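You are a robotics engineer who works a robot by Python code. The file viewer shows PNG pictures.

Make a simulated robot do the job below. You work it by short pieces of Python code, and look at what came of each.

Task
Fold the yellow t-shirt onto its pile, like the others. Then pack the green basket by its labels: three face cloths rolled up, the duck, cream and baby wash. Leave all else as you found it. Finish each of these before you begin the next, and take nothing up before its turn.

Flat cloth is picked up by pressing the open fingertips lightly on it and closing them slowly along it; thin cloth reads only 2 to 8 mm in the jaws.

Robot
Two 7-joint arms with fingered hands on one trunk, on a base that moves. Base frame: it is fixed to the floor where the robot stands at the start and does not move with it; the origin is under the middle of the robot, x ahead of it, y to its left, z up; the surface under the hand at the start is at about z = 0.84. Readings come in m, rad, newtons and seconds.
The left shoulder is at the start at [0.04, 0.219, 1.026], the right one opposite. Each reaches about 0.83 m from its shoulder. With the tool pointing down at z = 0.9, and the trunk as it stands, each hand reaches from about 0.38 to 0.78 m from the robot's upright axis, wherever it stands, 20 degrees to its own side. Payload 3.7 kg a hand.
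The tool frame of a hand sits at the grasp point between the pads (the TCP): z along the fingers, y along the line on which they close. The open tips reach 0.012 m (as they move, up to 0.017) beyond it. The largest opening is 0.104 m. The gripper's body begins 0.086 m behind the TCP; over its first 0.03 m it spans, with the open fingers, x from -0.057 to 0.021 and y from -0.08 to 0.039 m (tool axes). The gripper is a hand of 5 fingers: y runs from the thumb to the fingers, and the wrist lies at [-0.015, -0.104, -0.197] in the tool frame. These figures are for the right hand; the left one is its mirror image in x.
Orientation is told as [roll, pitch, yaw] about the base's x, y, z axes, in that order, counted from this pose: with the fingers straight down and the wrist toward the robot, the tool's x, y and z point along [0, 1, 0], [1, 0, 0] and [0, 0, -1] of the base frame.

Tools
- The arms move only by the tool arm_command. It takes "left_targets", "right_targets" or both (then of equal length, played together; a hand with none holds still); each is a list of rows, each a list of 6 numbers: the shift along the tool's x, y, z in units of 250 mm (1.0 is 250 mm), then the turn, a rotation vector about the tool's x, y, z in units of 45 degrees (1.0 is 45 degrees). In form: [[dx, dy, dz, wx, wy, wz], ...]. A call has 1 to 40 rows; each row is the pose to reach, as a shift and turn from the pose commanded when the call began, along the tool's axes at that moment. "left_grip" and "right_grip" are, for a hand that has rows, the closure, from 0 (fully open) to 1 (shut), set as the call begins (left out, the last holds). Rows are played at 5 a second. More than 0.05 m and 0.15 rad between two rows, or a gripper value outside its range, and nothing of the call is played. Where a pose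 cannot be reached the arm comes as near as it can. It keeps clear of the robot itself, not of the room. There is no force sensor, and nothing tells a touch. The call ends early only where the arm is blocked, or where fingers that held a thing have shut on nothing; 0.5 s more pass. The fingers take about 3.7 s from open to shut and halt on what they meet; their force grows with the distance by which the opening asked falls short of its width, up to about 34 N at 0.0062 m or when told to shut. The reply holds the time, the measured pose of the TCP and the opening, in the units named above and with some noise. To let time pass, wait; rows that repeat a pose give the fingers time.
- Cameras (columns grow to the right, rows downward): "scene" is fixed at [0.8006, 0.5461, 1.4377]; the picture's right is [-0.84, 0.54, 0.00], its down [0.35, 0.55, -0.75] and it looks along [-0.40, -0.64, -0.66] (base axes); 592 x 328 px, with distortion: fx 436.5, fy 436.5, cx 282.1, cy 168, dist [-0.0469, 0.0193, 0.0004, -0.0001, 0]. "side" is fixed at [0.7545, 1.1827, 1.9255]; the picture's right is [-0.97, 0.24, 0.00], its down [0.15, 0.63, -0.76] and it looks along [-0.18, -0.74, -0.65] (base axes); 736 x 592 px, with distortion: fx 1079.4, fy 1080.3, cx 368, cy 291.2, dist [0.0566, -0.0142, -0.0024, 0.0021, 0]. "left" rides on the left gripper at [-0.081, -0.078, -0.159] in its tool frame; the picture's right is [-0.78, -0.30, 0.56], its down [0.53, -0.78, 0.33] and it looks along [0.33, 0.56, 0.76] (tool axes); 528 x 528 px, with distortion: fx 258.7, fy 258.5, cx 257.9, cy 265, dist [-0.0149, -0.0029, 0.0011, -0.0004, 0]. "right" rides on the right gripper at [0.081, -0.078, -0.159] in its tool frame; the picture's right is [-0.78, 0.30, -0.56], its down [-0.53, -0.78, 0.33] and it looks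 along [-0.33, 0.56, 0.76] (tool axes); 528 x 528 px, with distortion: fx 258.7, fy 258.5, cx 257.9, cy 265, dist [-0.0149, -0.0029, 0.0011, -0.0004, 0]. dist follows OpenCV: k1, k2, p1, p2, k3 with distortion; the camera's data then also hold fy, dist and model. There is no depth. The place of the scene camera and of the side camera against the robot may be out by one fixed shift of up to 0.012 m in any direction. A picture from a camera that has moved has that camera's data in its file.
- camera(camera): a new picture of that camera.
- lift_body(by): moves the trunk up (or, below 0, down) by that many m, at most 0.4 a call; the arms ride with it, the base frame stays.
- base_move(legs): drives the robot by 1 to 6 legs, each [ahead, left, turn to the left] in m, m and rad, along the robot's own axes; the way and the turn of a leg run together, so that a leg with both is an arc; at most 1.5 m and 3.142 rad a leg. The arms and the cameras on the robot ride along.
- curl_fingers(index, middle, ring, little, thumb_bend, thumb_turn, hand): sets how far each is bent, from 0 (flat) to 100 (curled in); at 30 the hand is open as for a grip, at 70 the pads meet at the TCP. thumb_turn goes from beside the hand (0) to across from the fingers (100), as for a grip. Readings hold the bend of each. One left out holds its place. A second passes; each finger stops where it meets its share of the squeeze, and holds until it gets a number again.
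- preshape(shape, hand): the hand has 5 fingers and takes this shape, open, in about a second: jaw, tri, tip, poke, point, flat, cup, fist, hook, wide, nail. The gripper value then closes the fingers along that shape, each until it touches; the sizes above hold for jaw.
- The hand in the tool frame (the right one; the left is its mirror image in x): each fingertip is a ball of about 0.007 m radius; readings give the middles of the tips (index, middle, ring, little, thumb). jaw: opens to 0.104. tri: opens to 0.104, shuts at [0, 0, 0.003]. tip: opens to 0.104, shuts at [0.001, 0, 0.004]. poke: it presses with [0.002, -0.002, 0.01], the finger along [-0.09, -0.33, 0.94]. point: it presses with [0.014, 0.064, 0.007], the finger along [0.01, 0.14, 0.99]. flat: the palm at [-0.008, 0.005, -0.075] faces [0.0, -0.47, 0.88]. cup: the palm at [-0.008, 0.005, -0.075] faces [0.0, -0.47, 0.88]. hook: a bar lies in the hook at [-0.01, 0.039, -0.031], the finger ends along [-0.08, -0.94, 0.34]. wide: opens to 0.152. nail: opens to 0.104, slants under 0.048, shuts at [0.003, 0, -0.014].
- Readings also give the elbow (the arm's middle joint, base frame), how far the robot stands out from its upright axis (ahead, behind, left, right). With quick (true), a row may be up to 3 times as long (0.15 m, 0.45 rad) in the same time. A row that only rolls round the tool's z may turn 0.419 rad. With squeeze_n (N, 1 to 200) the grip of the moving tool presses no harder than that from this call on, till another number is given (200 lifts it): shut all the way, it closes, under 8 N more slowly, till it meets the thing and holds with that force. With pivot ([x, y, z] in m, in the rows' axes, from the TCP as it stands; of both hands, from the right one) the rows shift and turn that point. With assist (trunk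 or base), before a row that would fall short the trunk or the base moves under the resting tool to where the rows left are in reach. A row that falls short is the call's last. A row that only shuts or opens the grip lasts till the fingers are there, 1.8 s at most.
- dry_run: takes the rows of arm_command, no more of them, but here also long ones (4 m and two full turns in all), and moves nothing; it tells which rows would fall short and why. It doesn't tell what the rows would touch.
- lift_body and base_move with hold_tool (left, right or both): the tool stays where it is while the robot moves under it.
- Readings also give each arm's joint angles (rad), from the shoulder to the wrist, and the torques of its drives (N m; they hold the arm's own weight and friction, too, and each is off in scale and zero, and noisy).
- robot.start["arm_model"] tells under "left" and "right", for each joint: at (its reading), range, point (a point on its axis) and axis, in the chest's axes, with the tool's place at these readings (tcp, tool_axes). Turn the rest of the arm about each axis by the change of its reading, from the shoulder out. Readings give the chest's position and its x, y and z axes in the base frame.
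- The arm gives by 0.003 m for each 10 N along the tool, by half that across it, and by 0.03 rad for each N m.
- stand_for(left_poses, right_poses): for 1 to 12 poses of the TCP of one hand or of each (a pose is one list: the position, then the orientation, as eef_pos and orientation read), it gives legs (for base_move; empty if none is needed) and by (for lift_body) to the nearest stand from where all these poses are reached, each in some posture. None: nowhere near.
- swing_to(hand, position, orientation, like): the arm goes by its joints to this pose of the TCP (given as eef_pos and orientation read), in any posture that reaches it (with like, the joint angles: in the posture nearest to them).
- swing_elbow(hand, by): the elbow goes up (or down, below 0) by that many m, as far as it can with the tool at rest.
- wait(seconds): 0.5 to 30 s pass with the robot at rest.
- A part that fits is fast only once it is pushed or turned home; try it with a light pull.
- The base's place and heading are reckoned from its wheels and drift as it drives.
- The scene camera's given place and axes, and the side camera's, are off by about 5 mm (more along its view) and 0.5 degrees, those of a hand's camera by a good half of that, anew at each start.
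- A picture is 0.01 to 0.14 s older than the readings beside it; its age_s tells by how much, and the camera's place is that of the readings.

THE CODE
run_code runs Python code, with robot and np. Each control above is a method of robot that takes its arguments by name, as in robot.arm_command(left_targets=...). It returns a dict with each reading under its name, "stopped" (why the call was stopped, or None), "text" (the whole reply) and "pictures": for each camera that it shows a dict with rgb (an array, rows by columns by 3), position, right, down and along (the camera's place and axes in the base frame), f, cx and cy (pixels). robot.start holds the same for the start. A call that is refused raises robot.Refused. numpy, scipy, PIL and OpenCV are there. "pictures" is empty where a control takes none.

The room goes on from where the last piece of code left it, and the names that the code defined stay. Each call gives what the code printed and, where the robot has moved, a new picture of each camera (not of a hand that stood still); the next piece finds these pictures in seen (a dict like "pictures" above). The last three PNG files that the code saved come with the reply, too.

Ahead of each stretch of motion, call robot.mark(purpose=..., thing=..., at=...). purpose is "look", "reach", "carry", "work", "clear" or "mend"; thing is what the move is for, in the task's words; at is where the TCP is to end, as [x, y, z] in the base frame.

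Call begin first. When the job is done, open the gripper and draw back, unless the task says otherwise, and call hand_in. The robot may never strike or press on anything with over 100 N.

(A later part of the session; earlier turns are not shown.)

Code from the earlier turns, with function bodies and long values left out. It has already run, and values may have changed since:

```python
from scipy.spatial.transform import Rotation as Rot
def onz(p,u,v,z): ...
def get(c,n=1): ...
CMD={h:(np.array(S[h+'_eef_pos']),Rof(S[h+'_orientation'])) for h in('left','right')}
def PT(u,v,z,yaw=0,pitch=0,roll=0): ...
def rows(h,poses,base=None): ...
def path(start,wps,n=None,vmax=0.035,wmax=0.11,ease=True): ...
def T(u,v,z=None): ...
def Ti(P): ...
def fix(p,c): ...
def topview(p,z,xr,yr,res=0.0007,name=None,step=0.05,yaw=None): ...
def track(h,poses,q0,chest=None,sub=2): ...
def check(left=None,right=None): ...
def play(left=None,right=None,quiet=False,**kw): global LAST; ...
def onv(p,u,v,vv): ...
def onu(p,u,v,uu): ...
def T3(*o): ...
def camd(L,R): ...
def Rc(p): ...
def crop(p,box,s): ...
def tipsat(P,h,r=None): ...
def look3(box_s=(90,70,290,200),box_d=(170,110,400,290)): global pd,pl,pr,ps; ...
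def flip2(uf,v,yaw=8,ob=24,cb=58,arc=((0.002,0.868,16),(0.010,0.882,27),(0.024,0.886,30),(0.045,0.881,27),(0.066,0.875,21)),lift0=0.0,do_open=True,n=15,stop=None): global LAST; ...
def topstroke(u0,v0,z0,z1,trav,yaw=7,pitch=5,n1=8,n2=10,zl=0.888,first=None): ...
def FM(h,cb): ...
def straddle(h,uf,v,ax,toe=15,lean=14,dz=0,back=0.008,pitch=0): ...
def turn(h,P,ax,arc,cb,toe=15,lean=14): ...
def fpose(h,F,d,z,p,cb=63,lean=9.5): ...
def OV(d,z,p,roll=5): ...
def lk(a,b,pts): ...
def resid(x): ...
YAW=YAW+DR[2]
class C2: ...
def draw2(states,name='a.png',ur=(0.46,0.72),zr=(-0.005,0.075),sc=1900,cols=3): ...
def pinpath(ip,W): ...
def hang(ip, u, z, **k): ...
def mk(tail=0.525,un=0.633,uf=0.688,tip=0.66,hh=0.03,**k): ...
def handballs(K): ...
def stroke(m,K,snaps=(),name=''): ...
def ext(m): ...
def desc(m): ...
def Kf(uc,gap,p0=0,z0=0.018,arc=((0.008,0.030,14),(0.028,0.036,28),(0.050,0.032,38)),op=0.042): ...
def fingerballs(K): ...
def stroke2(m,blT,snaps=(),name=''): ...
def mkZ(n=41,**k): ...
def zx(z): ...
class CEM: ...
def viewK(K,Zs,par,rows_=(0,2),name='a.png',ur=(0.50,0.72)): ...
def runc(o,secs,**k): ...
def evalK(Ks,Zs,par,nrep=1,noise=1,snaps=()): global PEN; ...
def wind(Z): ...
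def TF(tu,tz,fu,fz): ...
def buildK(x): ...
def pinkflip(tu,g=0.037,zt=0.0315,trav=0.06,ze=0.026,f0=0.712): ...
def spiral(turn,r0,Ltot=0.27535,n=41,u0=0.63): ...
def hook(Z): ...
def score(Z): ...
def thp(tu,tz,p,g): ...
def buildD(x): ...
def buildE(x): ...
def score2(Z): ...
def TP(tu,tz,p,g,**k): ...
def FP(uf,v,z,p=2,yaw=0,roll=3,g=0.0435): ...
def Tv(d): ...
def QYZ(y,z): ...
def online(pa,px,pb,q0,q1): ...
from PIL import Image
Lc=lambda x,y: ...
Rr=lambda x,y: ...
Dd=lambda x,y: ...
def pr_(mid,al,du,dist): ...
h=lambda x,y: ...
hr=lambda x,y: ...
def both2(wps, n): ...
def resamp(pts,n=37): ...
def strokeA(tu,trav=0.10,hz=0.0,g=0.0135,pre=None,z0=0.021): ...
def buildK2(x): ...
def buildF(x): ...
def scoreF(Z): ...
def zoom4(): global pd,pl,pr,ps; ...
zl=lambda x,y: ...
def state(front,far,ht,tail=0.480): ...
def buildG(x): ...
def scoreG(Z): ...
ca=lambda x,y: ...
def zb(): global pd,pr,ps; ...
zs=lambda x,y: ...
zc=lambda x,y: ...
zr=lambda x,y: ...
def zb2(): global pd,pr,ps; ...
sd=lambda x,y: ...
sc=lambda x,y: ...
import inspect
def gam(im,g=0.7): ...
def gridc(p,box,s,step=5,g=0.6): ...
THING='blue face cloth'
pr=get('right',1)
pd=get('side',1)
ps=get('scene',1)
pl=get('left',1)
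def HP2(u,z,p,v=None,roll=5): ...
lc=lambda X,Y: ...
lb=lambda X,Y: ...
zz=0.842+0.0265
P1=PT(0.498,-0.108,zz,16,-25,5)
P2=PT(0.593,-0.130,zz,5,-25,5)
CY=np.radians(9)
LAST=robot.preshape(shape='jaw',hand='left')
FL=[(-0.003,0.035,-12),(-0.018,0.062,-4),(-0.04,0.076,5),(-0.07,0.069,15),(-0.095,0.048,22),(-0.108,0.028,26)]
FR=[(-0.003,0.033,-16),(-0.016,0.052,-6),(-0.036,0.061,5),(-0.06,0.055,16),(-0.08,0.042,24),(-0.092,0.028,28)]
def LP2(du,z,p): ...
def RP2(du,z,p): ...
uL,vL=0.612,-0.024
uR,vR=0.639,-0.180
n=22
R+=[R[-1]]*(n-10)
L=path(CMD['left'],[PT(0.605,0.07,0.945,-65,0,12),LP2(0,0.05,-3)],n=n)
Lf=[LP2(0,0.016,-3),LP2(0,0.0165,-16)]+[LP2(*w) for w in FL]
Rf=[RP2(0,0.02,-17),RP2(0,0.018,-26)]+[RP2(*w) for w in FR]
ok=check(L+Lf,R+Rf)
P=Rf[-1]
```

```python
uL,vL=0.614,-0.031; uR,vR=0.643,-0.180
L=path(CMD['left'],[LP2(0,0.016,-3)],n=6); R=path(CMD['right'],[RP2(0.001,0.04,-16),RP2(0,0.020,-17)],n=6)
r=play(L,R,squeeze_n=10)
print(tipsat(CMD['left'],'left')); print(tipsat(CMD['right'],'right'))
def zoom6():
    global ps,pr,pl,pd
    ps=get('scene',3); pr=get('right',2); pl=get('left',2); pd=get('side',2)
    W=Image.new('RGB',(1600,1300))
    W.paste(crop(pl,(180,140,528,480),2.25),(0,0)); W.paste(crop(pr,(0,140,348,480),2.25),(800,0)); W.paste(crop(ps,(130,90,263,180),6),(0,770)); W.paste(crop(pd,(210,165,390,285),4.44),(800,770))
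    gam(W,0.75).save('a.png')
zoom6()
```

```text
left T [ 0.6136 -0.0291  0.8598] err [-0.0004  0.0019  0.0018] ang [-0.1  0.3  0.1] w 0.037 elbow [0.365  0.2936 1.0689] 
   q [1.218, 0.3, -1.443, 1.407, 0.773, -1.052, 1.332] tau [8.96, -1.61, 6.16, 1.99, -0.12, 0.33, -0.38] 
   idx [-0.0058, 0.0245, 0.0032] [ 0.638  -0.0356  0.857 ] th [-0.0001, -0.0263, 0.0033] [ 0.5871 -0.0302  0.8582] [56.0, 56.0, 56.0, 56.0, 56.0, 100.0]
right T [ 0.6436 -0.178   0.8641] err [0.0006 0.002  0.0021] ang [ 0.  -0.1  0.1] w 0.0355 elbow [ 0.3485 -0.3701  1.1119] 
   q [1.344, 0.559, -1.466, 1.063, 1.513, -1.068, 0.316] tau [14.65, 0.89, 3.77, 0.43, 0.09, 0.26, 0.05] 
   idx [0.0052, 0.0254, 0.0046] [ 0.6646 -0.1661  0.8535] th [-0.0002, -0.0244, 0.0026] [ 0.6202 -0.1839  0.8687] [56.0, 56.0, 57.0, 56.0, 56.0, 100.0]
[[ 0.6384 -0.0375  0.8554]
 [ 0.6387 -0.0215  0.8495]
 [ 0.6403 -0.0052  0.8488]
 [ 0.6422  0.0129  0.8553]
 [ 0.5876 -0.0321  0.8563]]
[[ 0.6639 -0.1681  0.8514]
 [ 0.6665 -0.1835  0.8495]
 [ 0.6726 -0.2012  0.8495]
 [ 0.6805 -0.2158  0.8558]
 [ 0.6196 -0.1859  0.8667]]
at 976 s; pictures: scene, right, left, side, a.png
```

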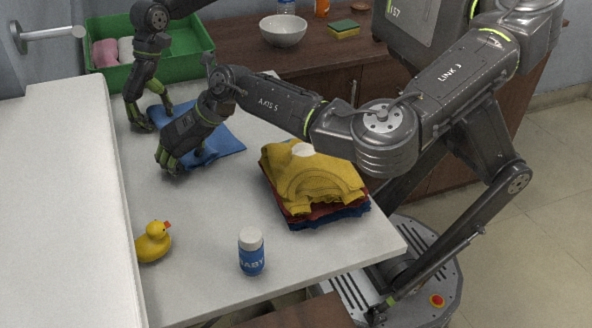

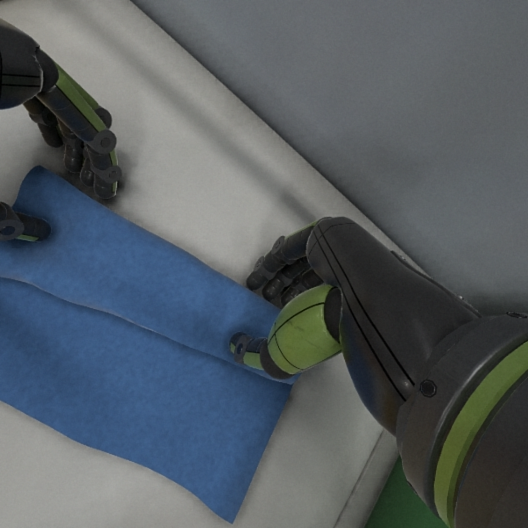

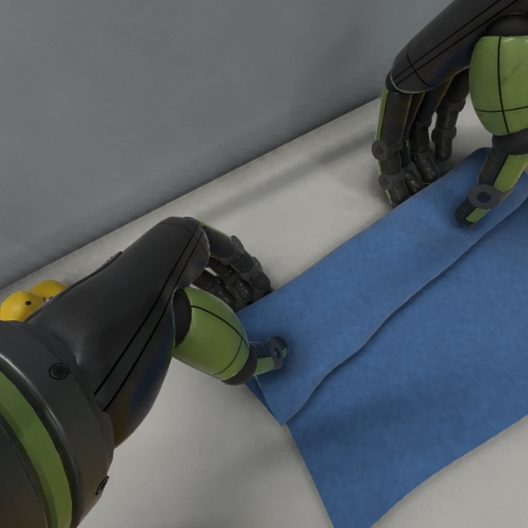

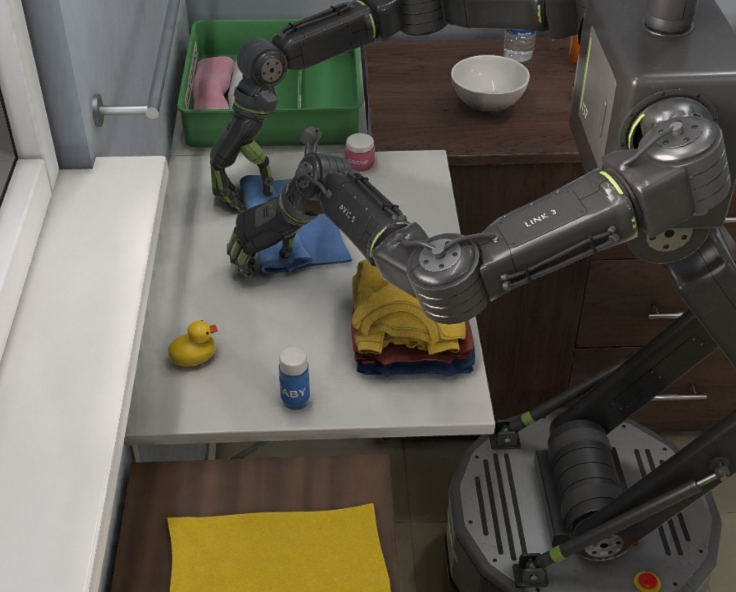

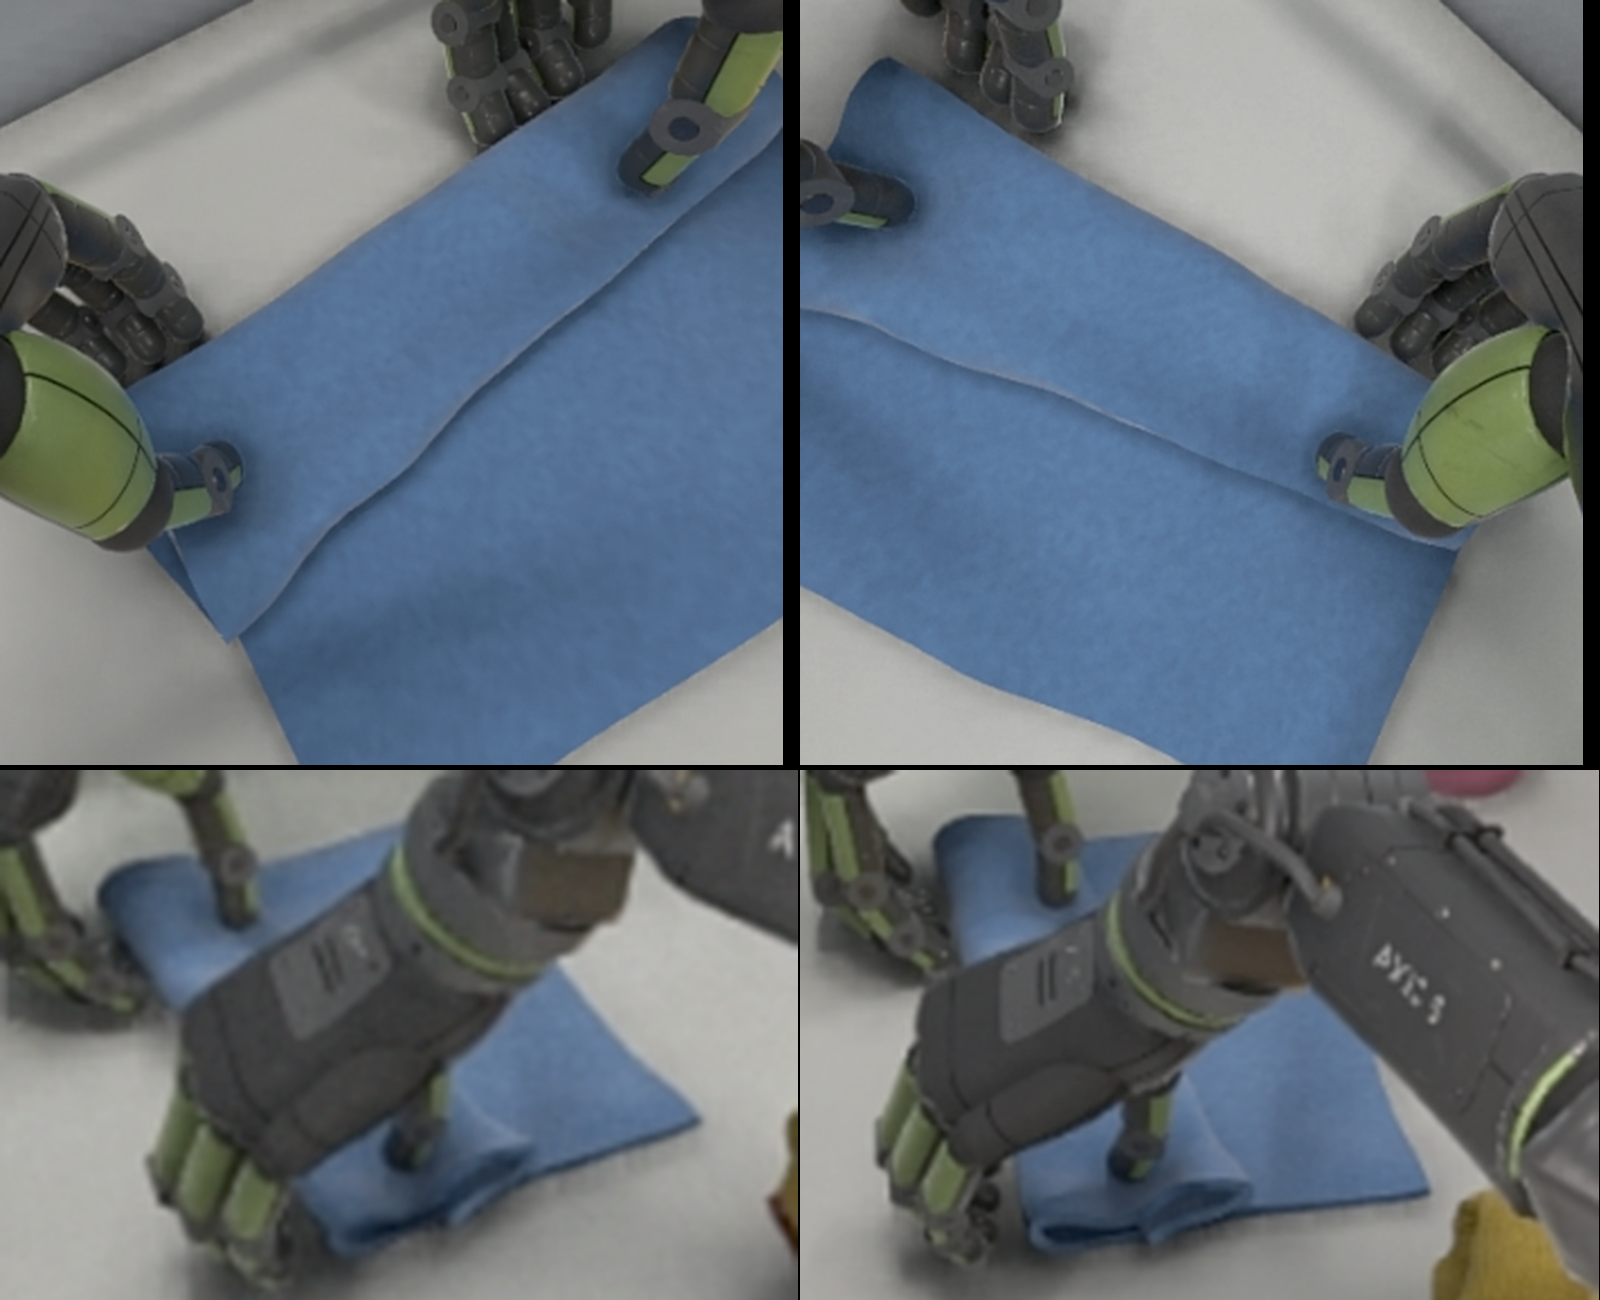

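```python
robot.mark(purpose='work',thing=THING,at=list(map(float,RP2(*FR[-1])[0])))
L=path(CMD['left'],[LP2(-0.001,0.0162,-8),LP2(-0.002,0.0168,-16)],n=6,ease=False); L+=[L[-1]]*3
R=path(CMD['right'],[RP2(-0.001,0.019,-21),RP2(-0.001,0.018,-26)],n=5,ease=False); R+=[R[-1]]*4
print(camd(L,R))
r=play(L,R,left_grip=1,right_grip=1,squeeze_n=10)
print(tipsat(CMD['left'],'left')); print(tipsat(CMD['right'],'right'))
zoom6()
```

```text
[0.1  0.1  0.1  0.1  0.09 0.09 0.09 0.09 0.09]
left T [ 0.6114 -0.0299  0.8602] err [-0.0007  0.0014  0.0014] ang [-0.  -0.1 -0. ] w 0.0 elbow [0.3735 0.271  1.0821] 
   q [1.264, 0.225, -1.414, 1.203, 1.073, -1.124, 1.136] tau [10.06, -0.37, 6.1, 1.94, -0.27, 0.26, -0.34] 
   idx [-0.0071, 0.0053, 0.005] [ 0.6157 -0.0381  0.8561] th [0.0004, -0.0104, 0.0043] [ 0.6002 -0.0307  0.859 ] [69.0, 70.0, 72.0, 72.0, 70.0, 100.0]
right T [ 0.6419 -0.1783  0.8615] err [-0.0001  0.0019  0.0015] ang [ 0.1 -0.2  0.1] w 0.0 elbow [ 0.3673 -0.3317  1.1148] 
   q [1.365, 0.424, -1.464, 0.82, 1.58, -1.229, 0.213] tau [16.7, 1.03, 3.78, 0.03, 0.16, 0.48, 0.03] 
   idx [0.0061, 0.0026, 0.0041] [ 0.6413 -0.1713  0.858 ] th [0.0002, -0.0172, 0.0035] [ 0.6253 -0.1818  0.866 ] [69.0, 70.0, 71.0, 72.0, 69.0, 100.0]
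[[ 0.6164 -0.0396  0.8547]
 [ 0.615  -0.0219  0.8503]
 [ 0.6097 -0.0055  0.8511]
 [ 0.6133  0.0143  0.8573]
 [ 0.6009 -0.0322  0.8576]]
[[ 0.6414 -0.1732  0.8565]
 [ 0.6462 -0.1896  0.8511]
 [ 0.647  -0.2075  0.8532]
 [ 0.6569 -0.223   0.8604]
 [ 0.6254 -0.1836  0.8645]]
at 978 s; pictures: scene, right, left, side, a.png
```

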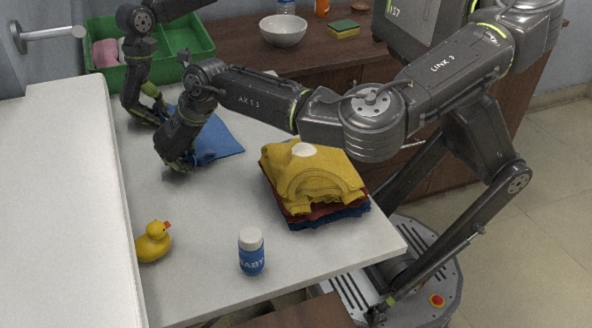

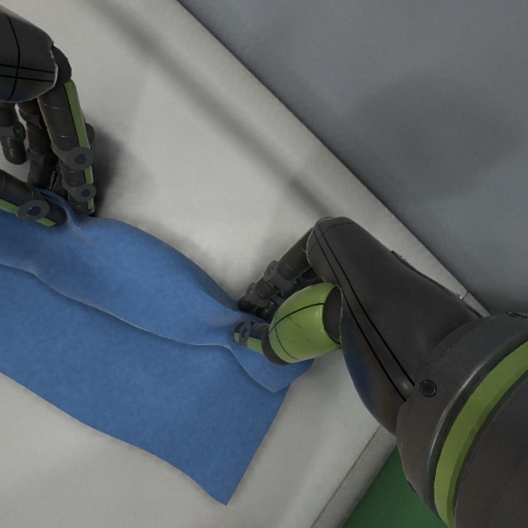

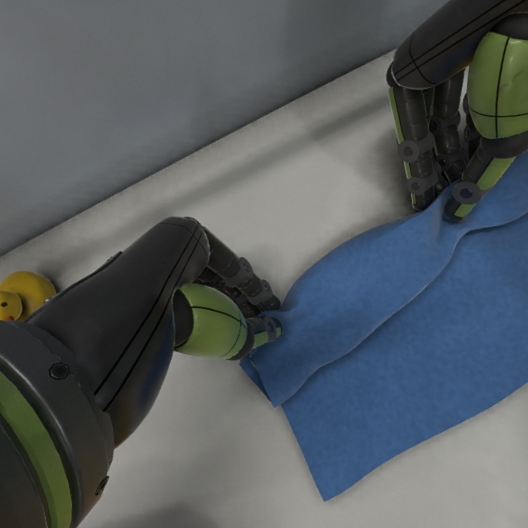

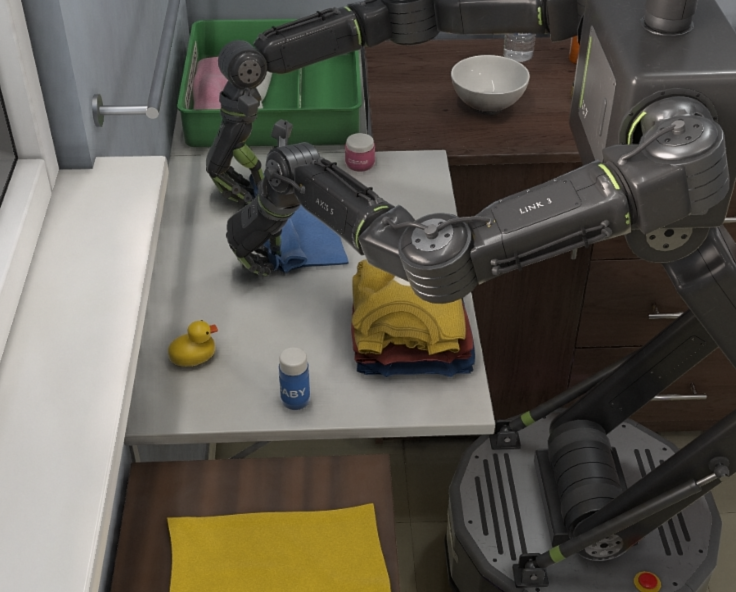

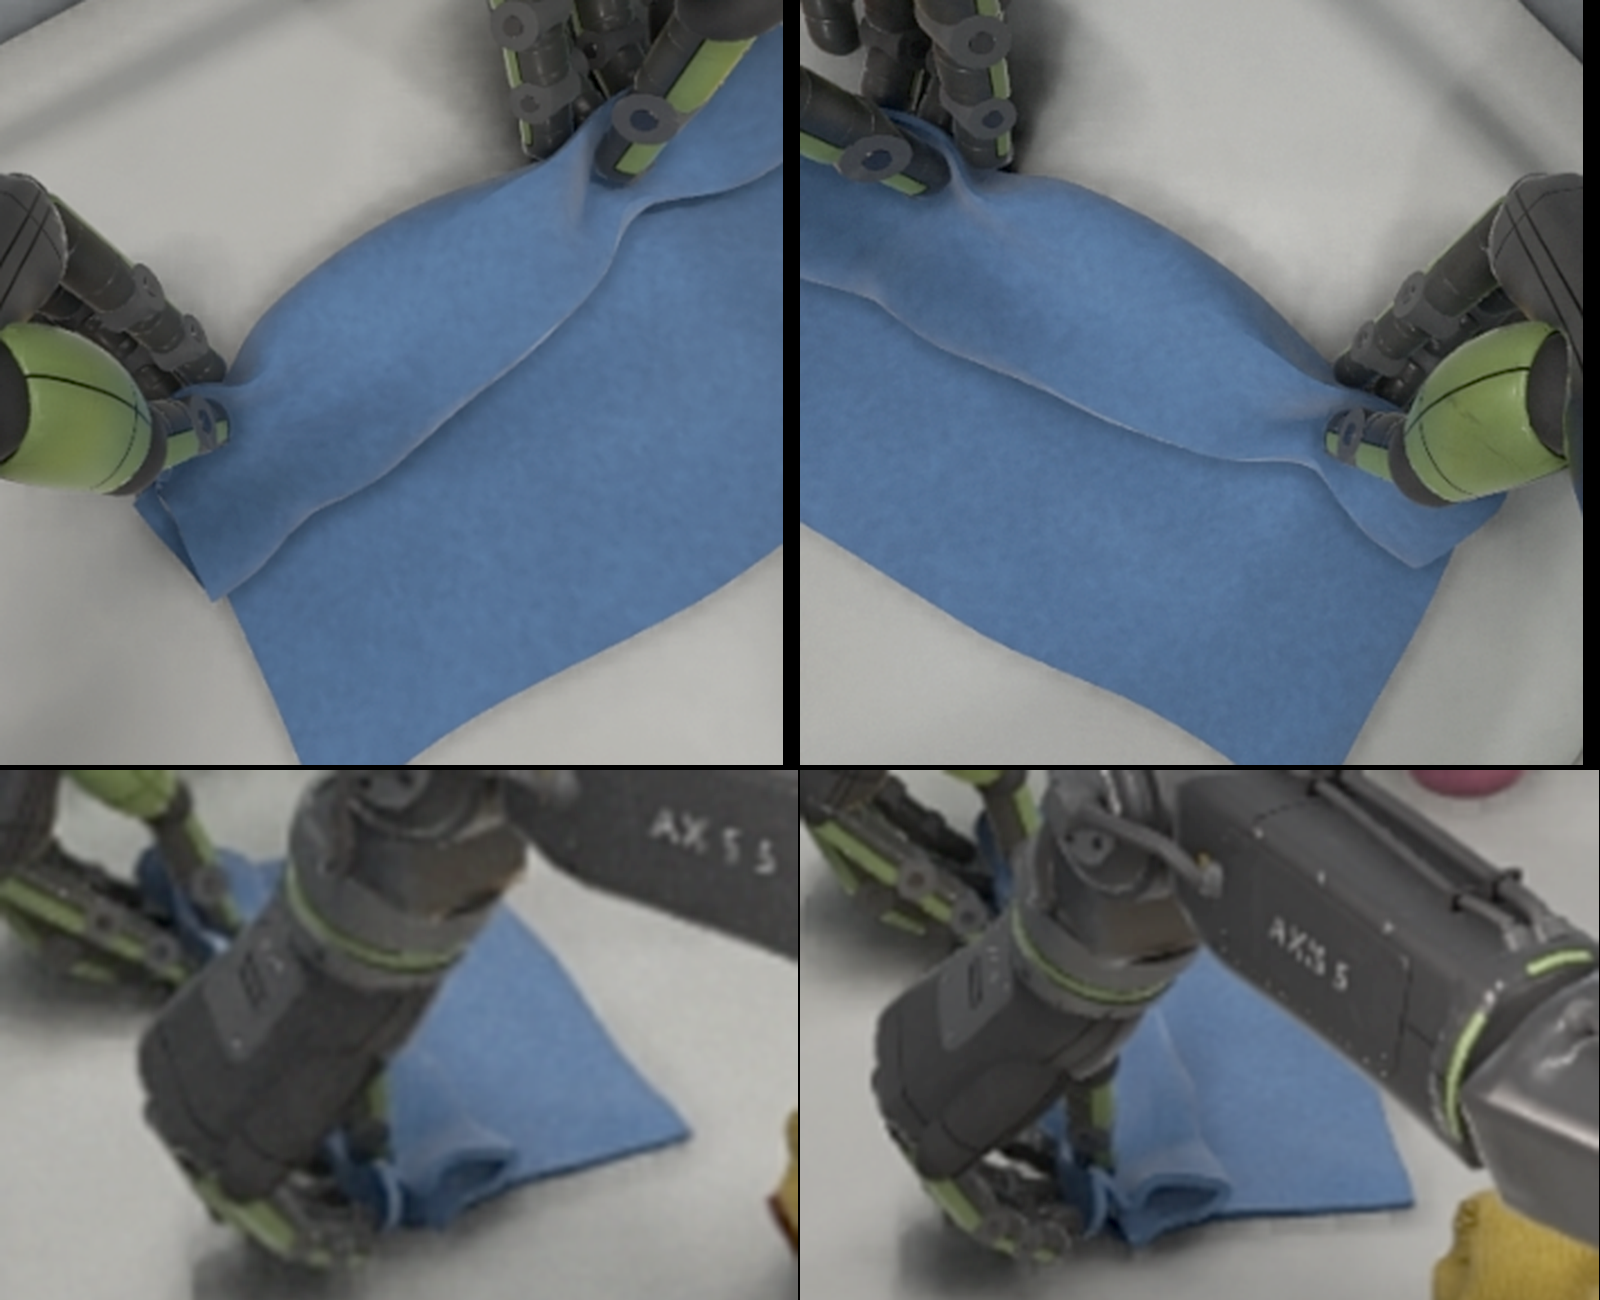

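```python
FL=[(-0.004,0.035,-12),(-0.018,0.059,-4),(-0.04,0.071,5),(-0.068,0.065,15),(-0.092,0.046,22),(-0.106,0.029,26)]
FR=[(-0.004,0.034,-18),(-0.017,0.053,-8),(-0.038,0.063,4),(-0.064,0.057,16),(-0.086,0.043,24),(-0.099,0.029,28)]
n=17
L=path(CMD['left'],[LP2(*w) for w in FL],n=n); R=path(CMD['right'],[RP2(*w) for w in FR],n=n)
print(camd(L,R),np.round([np.linalg.norm(a[0]-b[0]) for a,b in zip(L,R)],3))
if check(L,R):
    r=play(L,R,squeeze_n=10)
    print(tipsat(CMD['left'],'left')); print(tipsat(CMD['right'],'right'))
    zoom6()
```

```text
[0.09 0.09 0.09 0.1  0.1  0.1  0.1  0.1  0.11 0.11 0.11 0.11 0.11 0.11
 0.12 0.12 0.12] [0.152 0.152 0.152 0.152 0.152 0.152 0.152 0.153 0.152 0.152 0.153 0.153
 0.152 0.152 0.152 0.152 0.152]
left elbow lowest [0.3386 0.3158 1.0251] last [0.3386 0.3158 1.0251] v range 0.2731 0.3207 wrist last [0.3347 0.0244 0.9908] maxerr 0.0000 q [ 1.06  0.38 -1.69  1.97 -0.13 -1.37  1.86]
right elbow lowest [ 0.1825 -0.4991  1.0586] last [ 0.1825 -0.4991  1.0586] v range -0.4991 -0.3457 wrist last [ 0.3857 -0.2992  0.9886] maxerr 0.0000 q [ 0.69  1.12 -1.15  1.98  0.08 -0.42  1.33]
every row is in reach
left T [ 0.5085 -0.046   0.8704] err [-0.0009  0.0015 -0.0006] ang [0.3 0.  0.1] w 0.0 elbow [0.3368 0.3176 1.025 ] 
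   q [1.065, 0.379, -1.684, 1.977, -0.122, -1.372, 1.854] tau [7.86, -0.89, 6.9, 3.28, -1.16, 0.09, -0.32] 
   idx [-0.0055, 0.0053, 0.0056] [ 0.5149 -0.0529  0.8693] th [-0.0004, -0.0099, 0.0042] [ 0.5013 -0.0476  0.8626] [67.0, 69.0, 72.0, 72.0, 70.0, 100.0]
right T [ 0.5447 -0.1941  0.8726] err [-0.0006  0.0014  0.0016] ang [-0.1  0.1  0. ] w 0.0 elbow [ 0.183  -0.4977  1.0639] 
   q [0.724, 1.126, -1.187, 1.99, 0.073, -0.421, 1.36] tau [8.01, 6.62, 4.62, 2.66, -0.17, 0.44, 0.02] 
   idx [0.0064, 0.0051, 0.0049] [ 0.5486 -0.1855  0.872 ] th [0.0006, -0.0151, 0.0037] [ 0.533  -0.1958  0.8625] [67.0, 70.0, 71.0, 72.0, 66.0, 100.0]
[[ 0.5157 -0.0545  0.87  ]
 [ 0.5185 -0.0392  0.8656]
 [ 0.5117 -0.0214  0.8633]
 [ 0.5112 -0.002   0.8707]
 [ 0.5021 -0.0492  0.8632]]
[[ 0.5492 -0.1868  0.8704]
 [ 0.5566 -0.2033  0.8667]
 [ 0.5565 -0.2212  0.8652]
 [ 0.5585 -0.2388  0.8739]
 [ 0.5335 -0.1971  0.8608]]
at 982 s; pictures: scene, right, left, side, a.png
```

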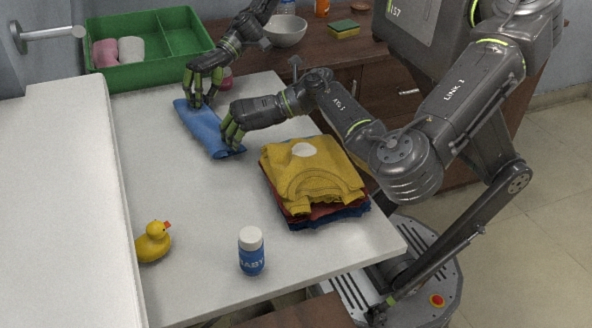

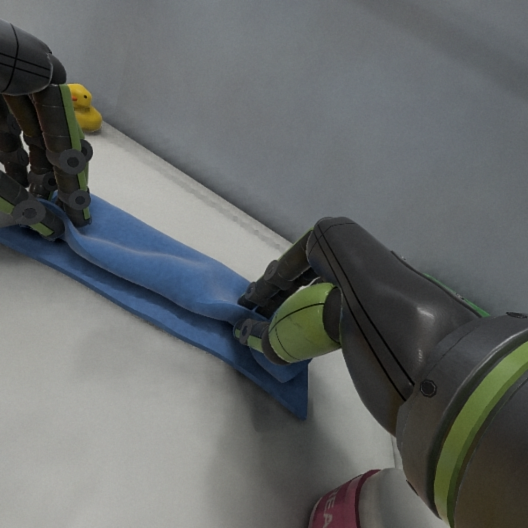

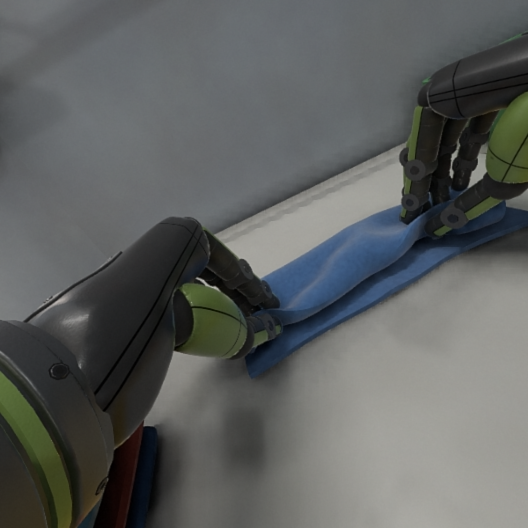

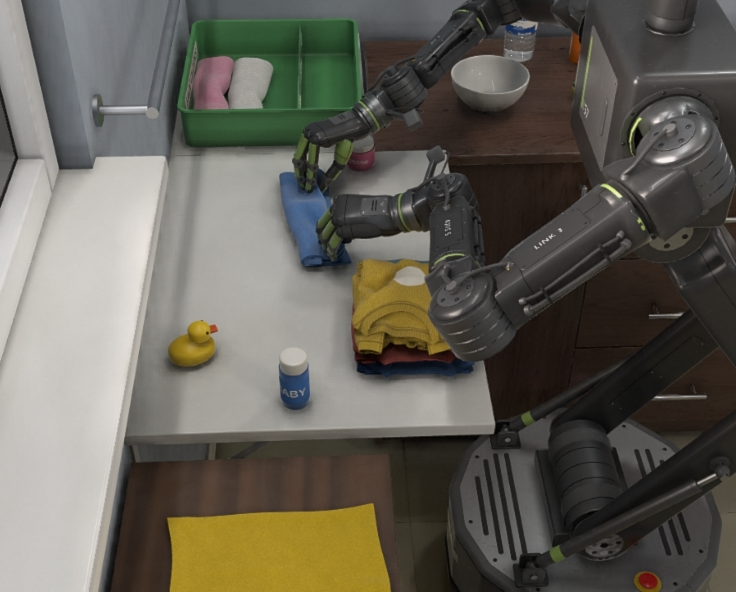

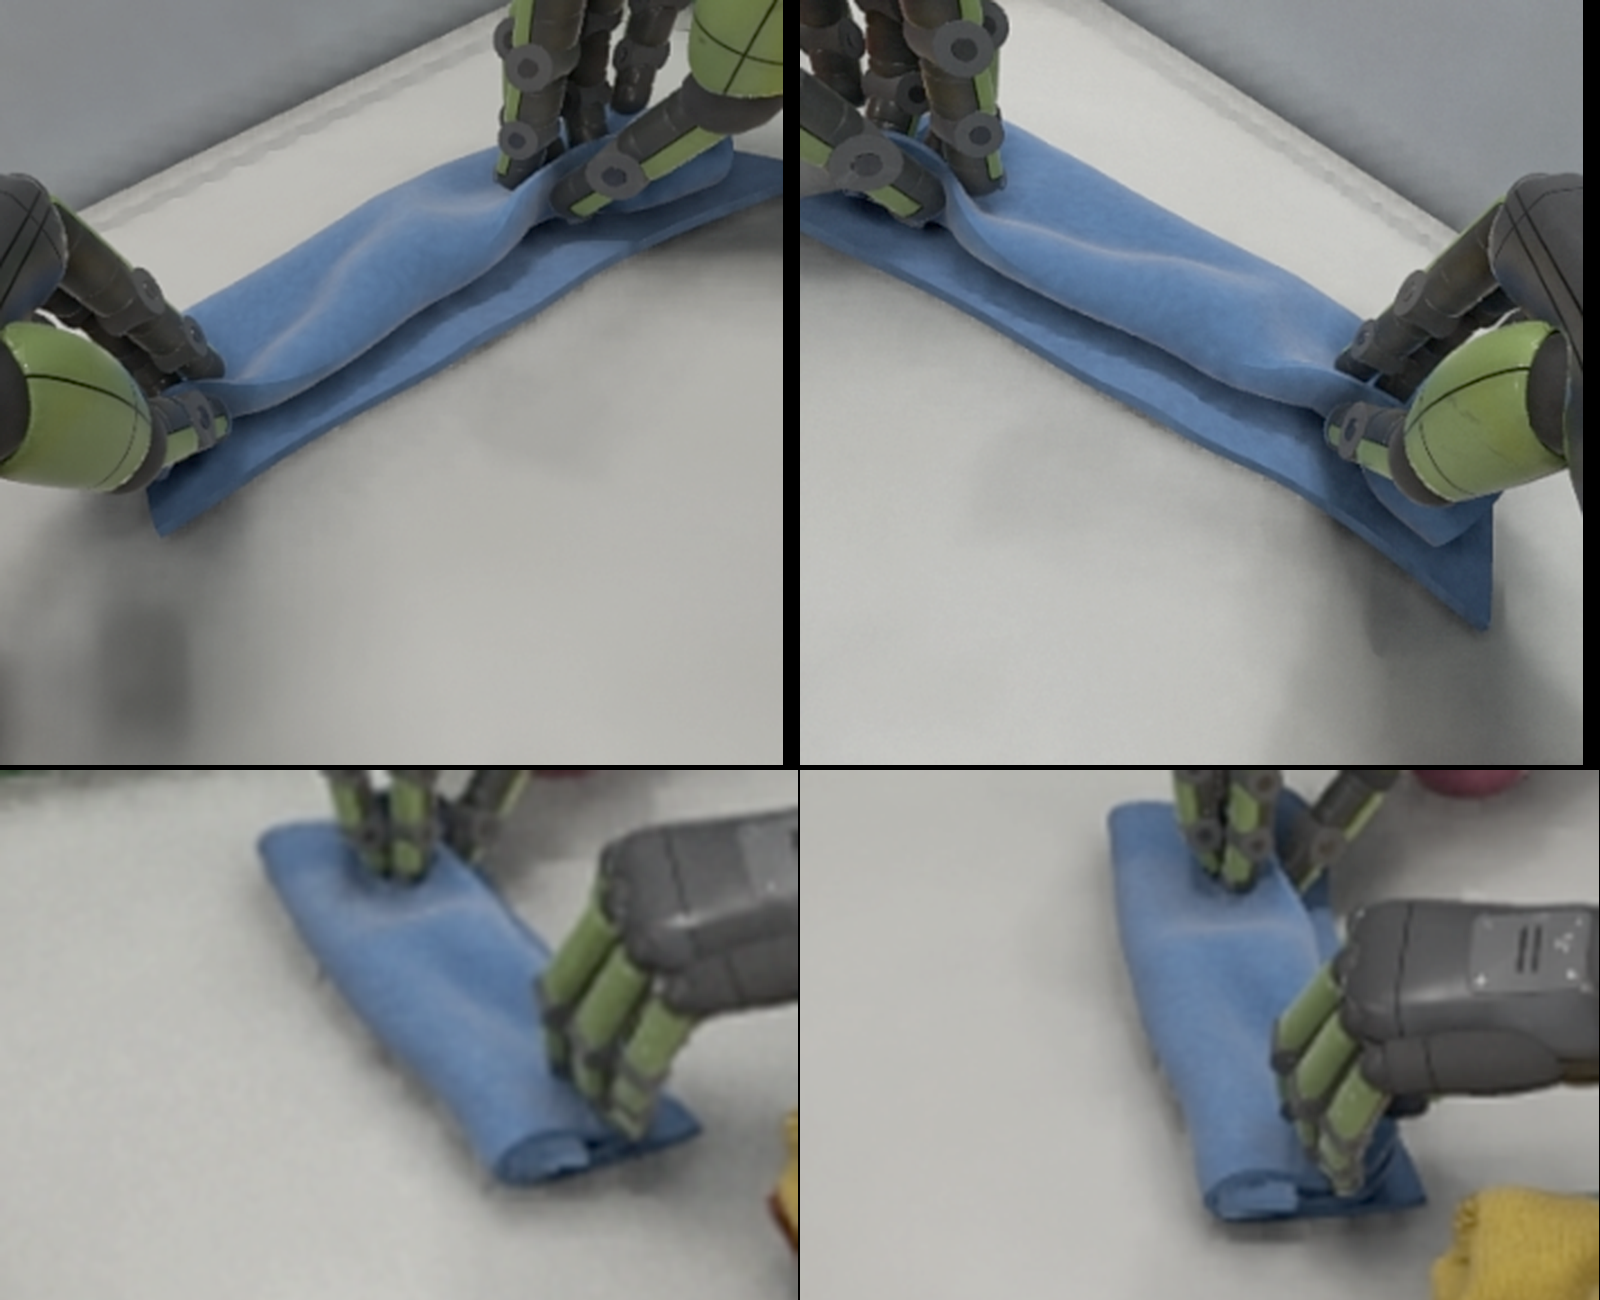

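```python
print(LAST['text'])
print({k:v for k,v in LAST.items() if k not in('text','pictures') and not k.startswith(('left_','right_'))})
print(np.degrees(YAW),T(0,0,0))
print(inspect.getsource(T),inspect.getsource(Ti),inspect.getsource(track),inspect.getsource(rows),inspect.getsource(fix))
ps=get('scene',3); pd=get('side',3)
gam(gridc(pd,(400,200,736,592),3.2,step=20,g=1),0.6).save('a.png'); gridc(ps,(280,0,592,328),3.6,step=20).save('b.png')
```

```text
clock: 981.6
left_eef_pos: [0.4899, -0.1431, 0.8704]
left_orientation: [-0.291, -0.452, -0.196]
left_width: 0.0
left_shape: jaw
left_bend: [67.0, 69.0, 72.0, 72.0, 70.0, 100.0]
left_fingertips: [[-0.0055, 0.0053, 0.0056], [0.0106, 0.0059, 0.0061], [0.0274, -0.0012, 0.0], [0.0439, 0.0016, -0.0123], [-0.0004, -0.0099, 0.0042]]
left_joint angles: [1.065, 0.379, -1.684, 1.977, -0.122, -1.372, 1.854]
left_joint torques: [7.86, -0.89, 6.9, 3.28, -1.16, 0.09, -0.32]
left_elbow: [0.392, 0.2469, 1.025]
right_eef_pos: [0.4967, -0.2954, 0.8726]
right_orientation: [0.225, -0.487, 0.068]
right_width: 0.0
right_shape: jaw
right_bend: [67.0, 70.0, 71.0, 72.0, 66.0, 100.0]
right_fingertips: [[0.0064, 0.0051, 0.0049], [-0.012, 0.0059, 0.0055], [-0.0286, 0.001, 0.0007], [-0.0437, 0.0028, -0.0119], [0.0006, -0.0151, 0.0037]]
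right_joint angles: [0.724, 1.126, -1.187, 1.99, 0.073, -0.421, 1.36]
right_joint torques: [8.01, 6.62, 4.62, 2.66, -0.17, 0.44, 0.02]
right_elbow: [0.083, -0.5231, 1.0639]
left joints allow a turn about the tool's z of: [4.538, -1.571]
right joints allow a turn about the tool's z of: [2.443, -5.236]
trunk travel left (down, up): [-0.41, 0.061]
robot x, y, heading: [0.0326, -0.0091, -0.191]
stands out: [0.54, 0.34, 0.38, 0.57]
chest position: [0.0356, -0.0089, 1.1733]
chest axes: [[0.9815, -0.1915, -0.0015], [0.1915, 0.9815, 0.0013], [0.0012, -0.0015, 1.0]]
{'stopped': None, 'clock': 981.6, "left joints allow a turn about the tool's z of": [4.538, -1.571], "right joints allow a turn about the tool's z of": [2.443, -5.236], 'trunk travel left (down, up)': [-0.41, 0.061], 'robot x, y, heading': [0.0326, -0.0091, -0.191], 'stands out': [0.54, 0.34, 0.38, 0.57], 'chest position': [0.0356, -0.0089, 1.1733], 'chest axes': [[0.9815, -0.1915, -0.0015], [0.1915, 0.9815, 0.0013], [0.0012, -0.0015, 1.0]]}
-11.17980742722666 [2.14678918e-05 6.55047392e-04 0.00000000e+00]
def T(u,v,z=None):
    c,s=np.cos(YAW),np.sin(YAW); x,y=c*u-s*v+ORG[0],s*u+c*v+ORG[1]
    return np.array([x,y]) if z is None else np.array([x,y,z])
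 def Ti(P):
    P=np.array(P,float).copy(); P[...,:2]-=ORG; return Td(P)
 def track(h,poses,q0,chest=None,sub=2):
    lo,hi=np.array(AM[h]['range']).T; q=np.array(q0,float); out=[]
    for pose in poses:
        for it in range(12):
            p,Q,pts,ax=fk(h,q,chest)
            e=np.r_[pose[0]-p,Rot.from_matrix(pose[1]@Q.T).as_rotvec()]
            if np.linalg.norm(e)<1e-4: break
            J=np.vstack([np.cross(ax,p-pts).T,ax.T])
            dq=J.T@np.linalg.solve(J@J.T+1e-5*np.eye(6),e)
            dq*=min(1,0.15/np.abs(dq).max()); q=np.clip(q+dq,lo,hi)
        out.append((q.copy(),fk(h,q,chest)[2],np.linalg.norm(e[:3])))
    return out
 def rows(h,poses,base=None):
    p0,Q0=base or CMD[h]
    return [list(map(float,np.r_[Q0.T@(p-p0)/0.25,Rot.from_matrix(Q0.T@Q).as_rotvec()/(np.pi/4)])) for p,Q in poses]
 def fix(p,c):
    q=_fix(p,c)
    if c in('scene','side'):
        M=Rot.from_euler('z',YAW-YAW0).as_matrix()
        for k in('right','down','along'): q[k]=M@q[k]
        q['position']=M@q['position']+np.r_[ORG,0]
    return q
at 982 s; pictures: a.png, b.png
```

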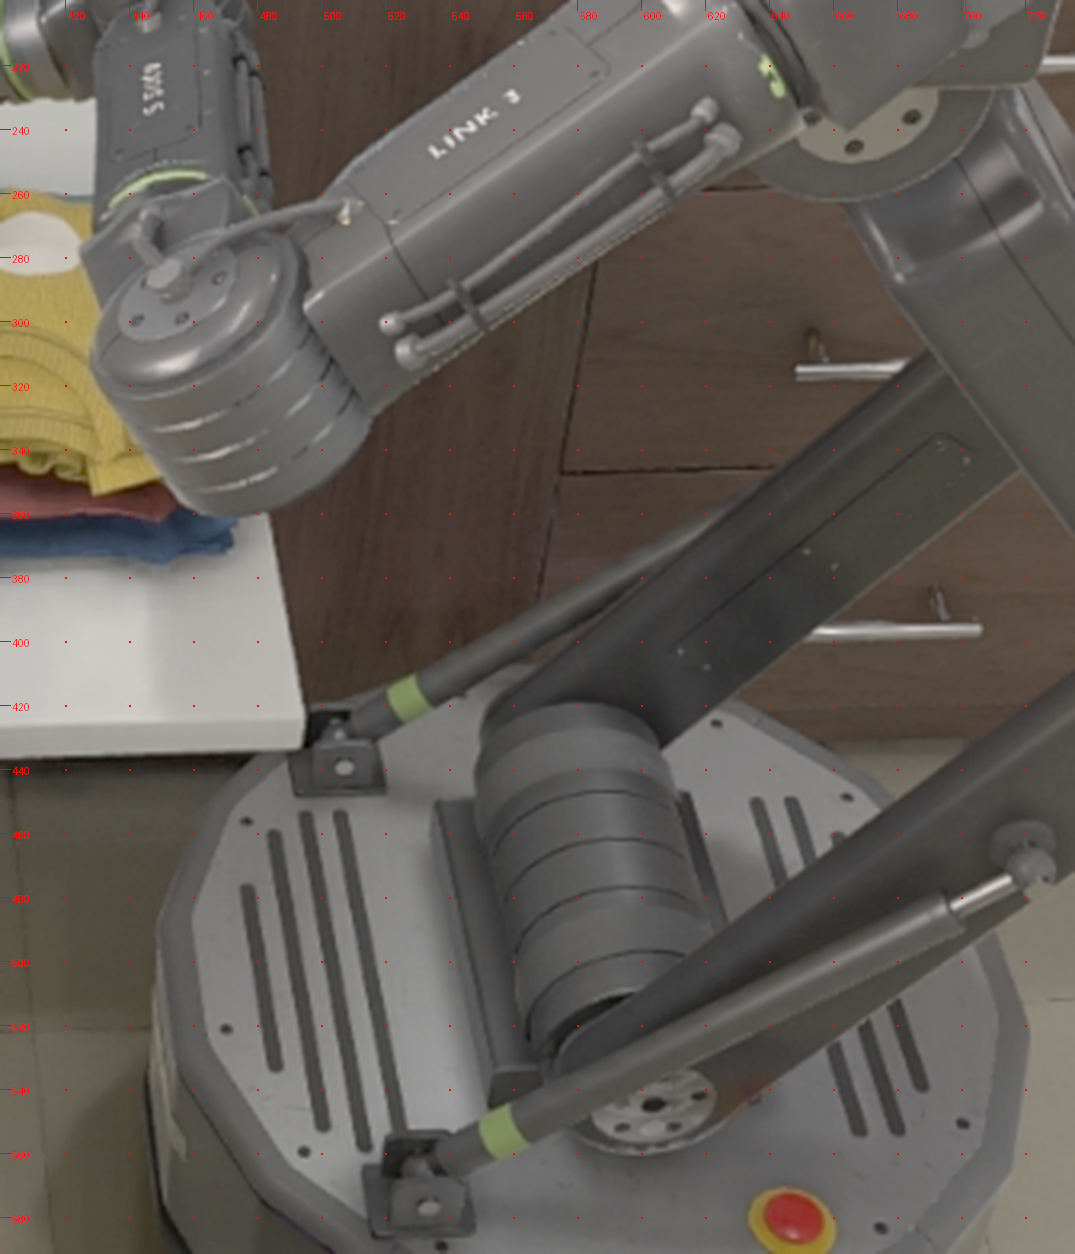

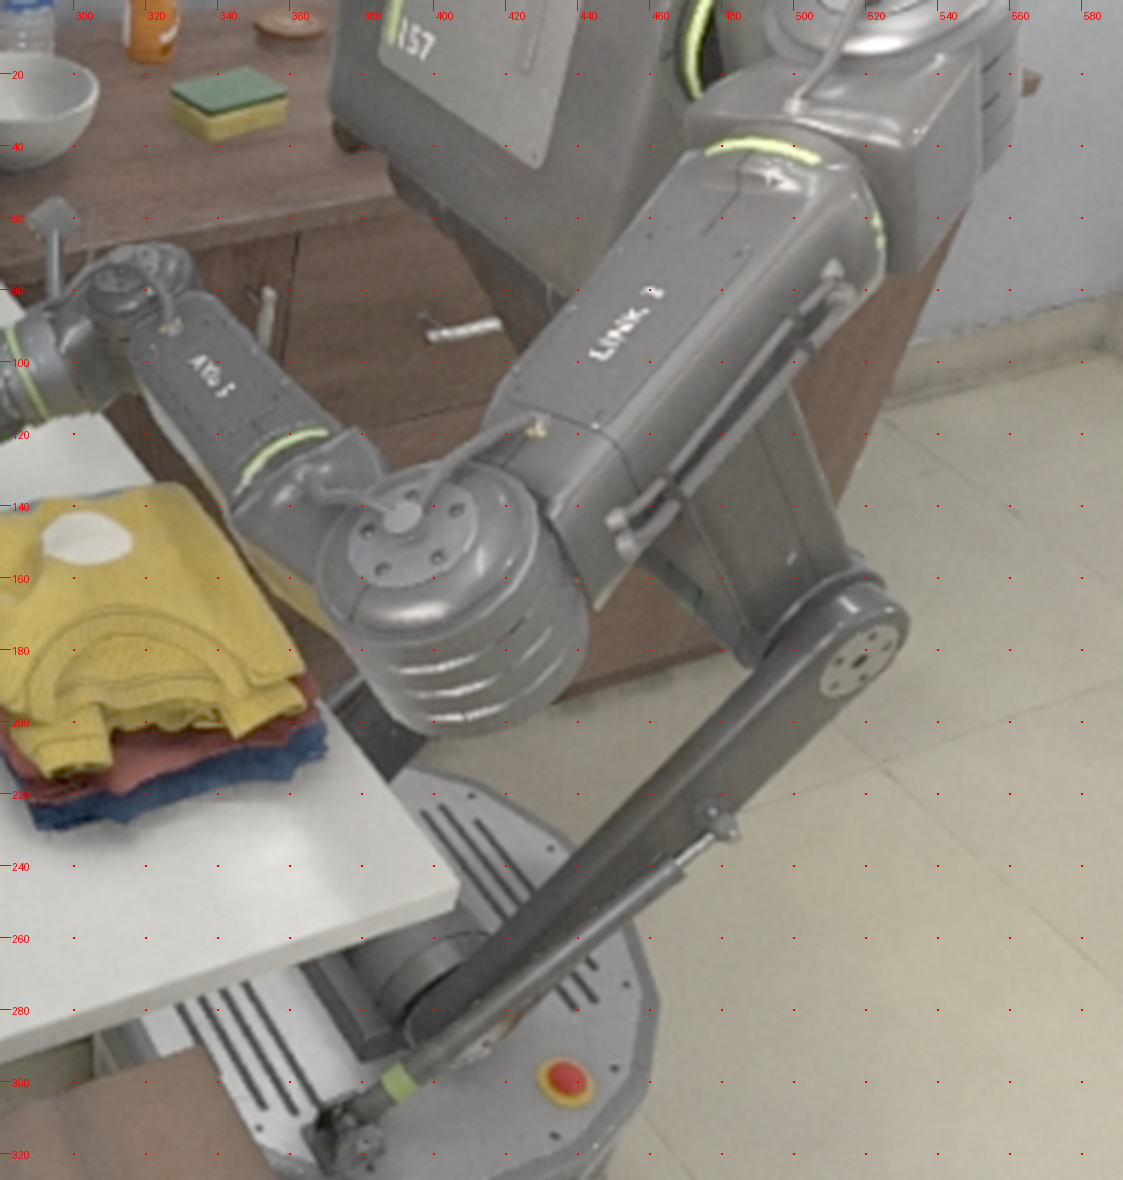

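```python
E,e=T3((pd,648,581),(ps,437,300)); print('button',E,e)
zt=E[2]-0.02
for px in [(449,490),(446,540),(462,447),(722,525),(680,450),(560,409)]:
    P=Ti(onz(pd,*px,zt-0.01)); print(px,P,np.linalg.norm(P[:2]-[0.034,-0.003]).round(3))
print('skirt',Ti(onz(pd,445,560,0.05)))
print('cab plinth',Ti(onz(pd,700,431,0.0)),Ti(onz(ps,440,194,0.0)))
print('handle',T3((pd,665,205),(ps,400,92.5)))
print('knee',Ti(onz(ps,519,183,0.55)),onv(ps,519,183,0.17))
print('chest front-bottom', onv(ps,428,45,0.08),onu(ps,372,30,0.15))
Lq=PT(0.612,-0.44,0.872,-14,-8,-17); Rq=PT(0.612,-0.59,0.872,-10,-8,14)
def chest_at(u,v,psi,z=1.173):
    return (T(u,v,z),Rot.from_euler('z',np.degrees(YAW)+psi,degrees=True).as_matrix())
for bu,bv,psi,z in [(0.17,-0.03,-22,1.173),(0.17,-0.05,-22,1.173),(0.19,-0.03,-22,1.173),(0.17,-0.04,-25,1.173),(0.17,-0.04,-20,1.173)]:
    c_,s_=np.cos(np.radians(psi)),np.sin(np.radians(psi))
    out=[]
    for P,sg in [(Lq,1),(Rq,-1)]:
        S=np.array([bu+0.043*c_-sg*0.22*s_,bv+0.043*s_+sg*0.22*c_,z]); Wp=Ti(P[0]+P[1]@[sg*0.015,-0.104,-0.197]); out.append(np.linalg.norm(Wp-S).round(3))
    print(bu,bv,psi,out)
print(camd([Lq],[Rq]))
```

```text
button [-0.0402  0.1853  0.2542] [0.0006, 0.0006]
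(449, 490) [ 0.2932 -0.0565  0.2242] 0.265
(446, 540) [0.3107 0.0629 0.2242] 0.284
(462, 447) [ 0.2555 -0.1675  0.2242] 0.276
(722, 525) [-0.2204  0.0455  0.2242] 0.259
(680, 450) [-0.1899 -0.1438  0.2242] 0.264
(560, 409) [ 0.0349 -0.2665  0.2242] 0.264
skirt [ 0.2971 -0.0157  0.05  ]
cab plinth [-0.3443 -0.3928  0.    ] [-0.5537 -0.3962  0.    ]
handle (array([-0.1073, -0.2954,  0.7203]), [0.0128, 0.0128])
knee [-0.3392  0.0676  0.55  ] [-0.1731  0.17    0.6946]
chest front-bottom [0.1459 0.08   1.0781] [ 0.15   -0.1097  1.0296]
0.17 -0.03 -22 [np.float64(0.582), np.float64(0.565)]
0.17 -0.05 -22 [np.float64(0.565), np.float64(0.551)]
0.19 -0.03 -22 [np.float64(0.574), np.float64(0.551)]
0.17 -0.04 -25 [np.float64(0.563), np.float64(0.568)]
0.17 -0.04 -20 [np.float64(0.58), np.float64(0.552)]
[0.09]
at 982 s; pictures: none, as the robot has not moved
```

```python
pr=get('right',2); pl=get('left',2)
a=topview(pl,0.843,(0.46,0.66),(-0.30,0.04),res=0.0005); b=topview(pr,0.843,(0.46,0.66),(-0.30,0.04),res=0.0005); c_=topview(pd,0.853,(0.46,0.66),(-0.30,0.04),res=0.0005); d_=topview(ps,0.853,(0.46,0.66),(-0.30,0.04),res=0.0005)
W=Image.new('RGB',(a.width*2,a.height*2)); W.paste(a,(0,0)); W.paste(b,(a.width,0)); W.paste(c_,(0,a.height)); W.paste(d_,(a.width,a.height)); gam(W).save('t.png')
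W=Image.new('RGB',(1500,700)); W.paste(gridc(pd,(290,240,360,280),11,step=10),(0,0)); W.paste(gridc(ps,(200,130,255,170),13,step=10),(780,0)); W.save('a.png')
```

```text
at 982 s; pictures: t.png, a.png
```

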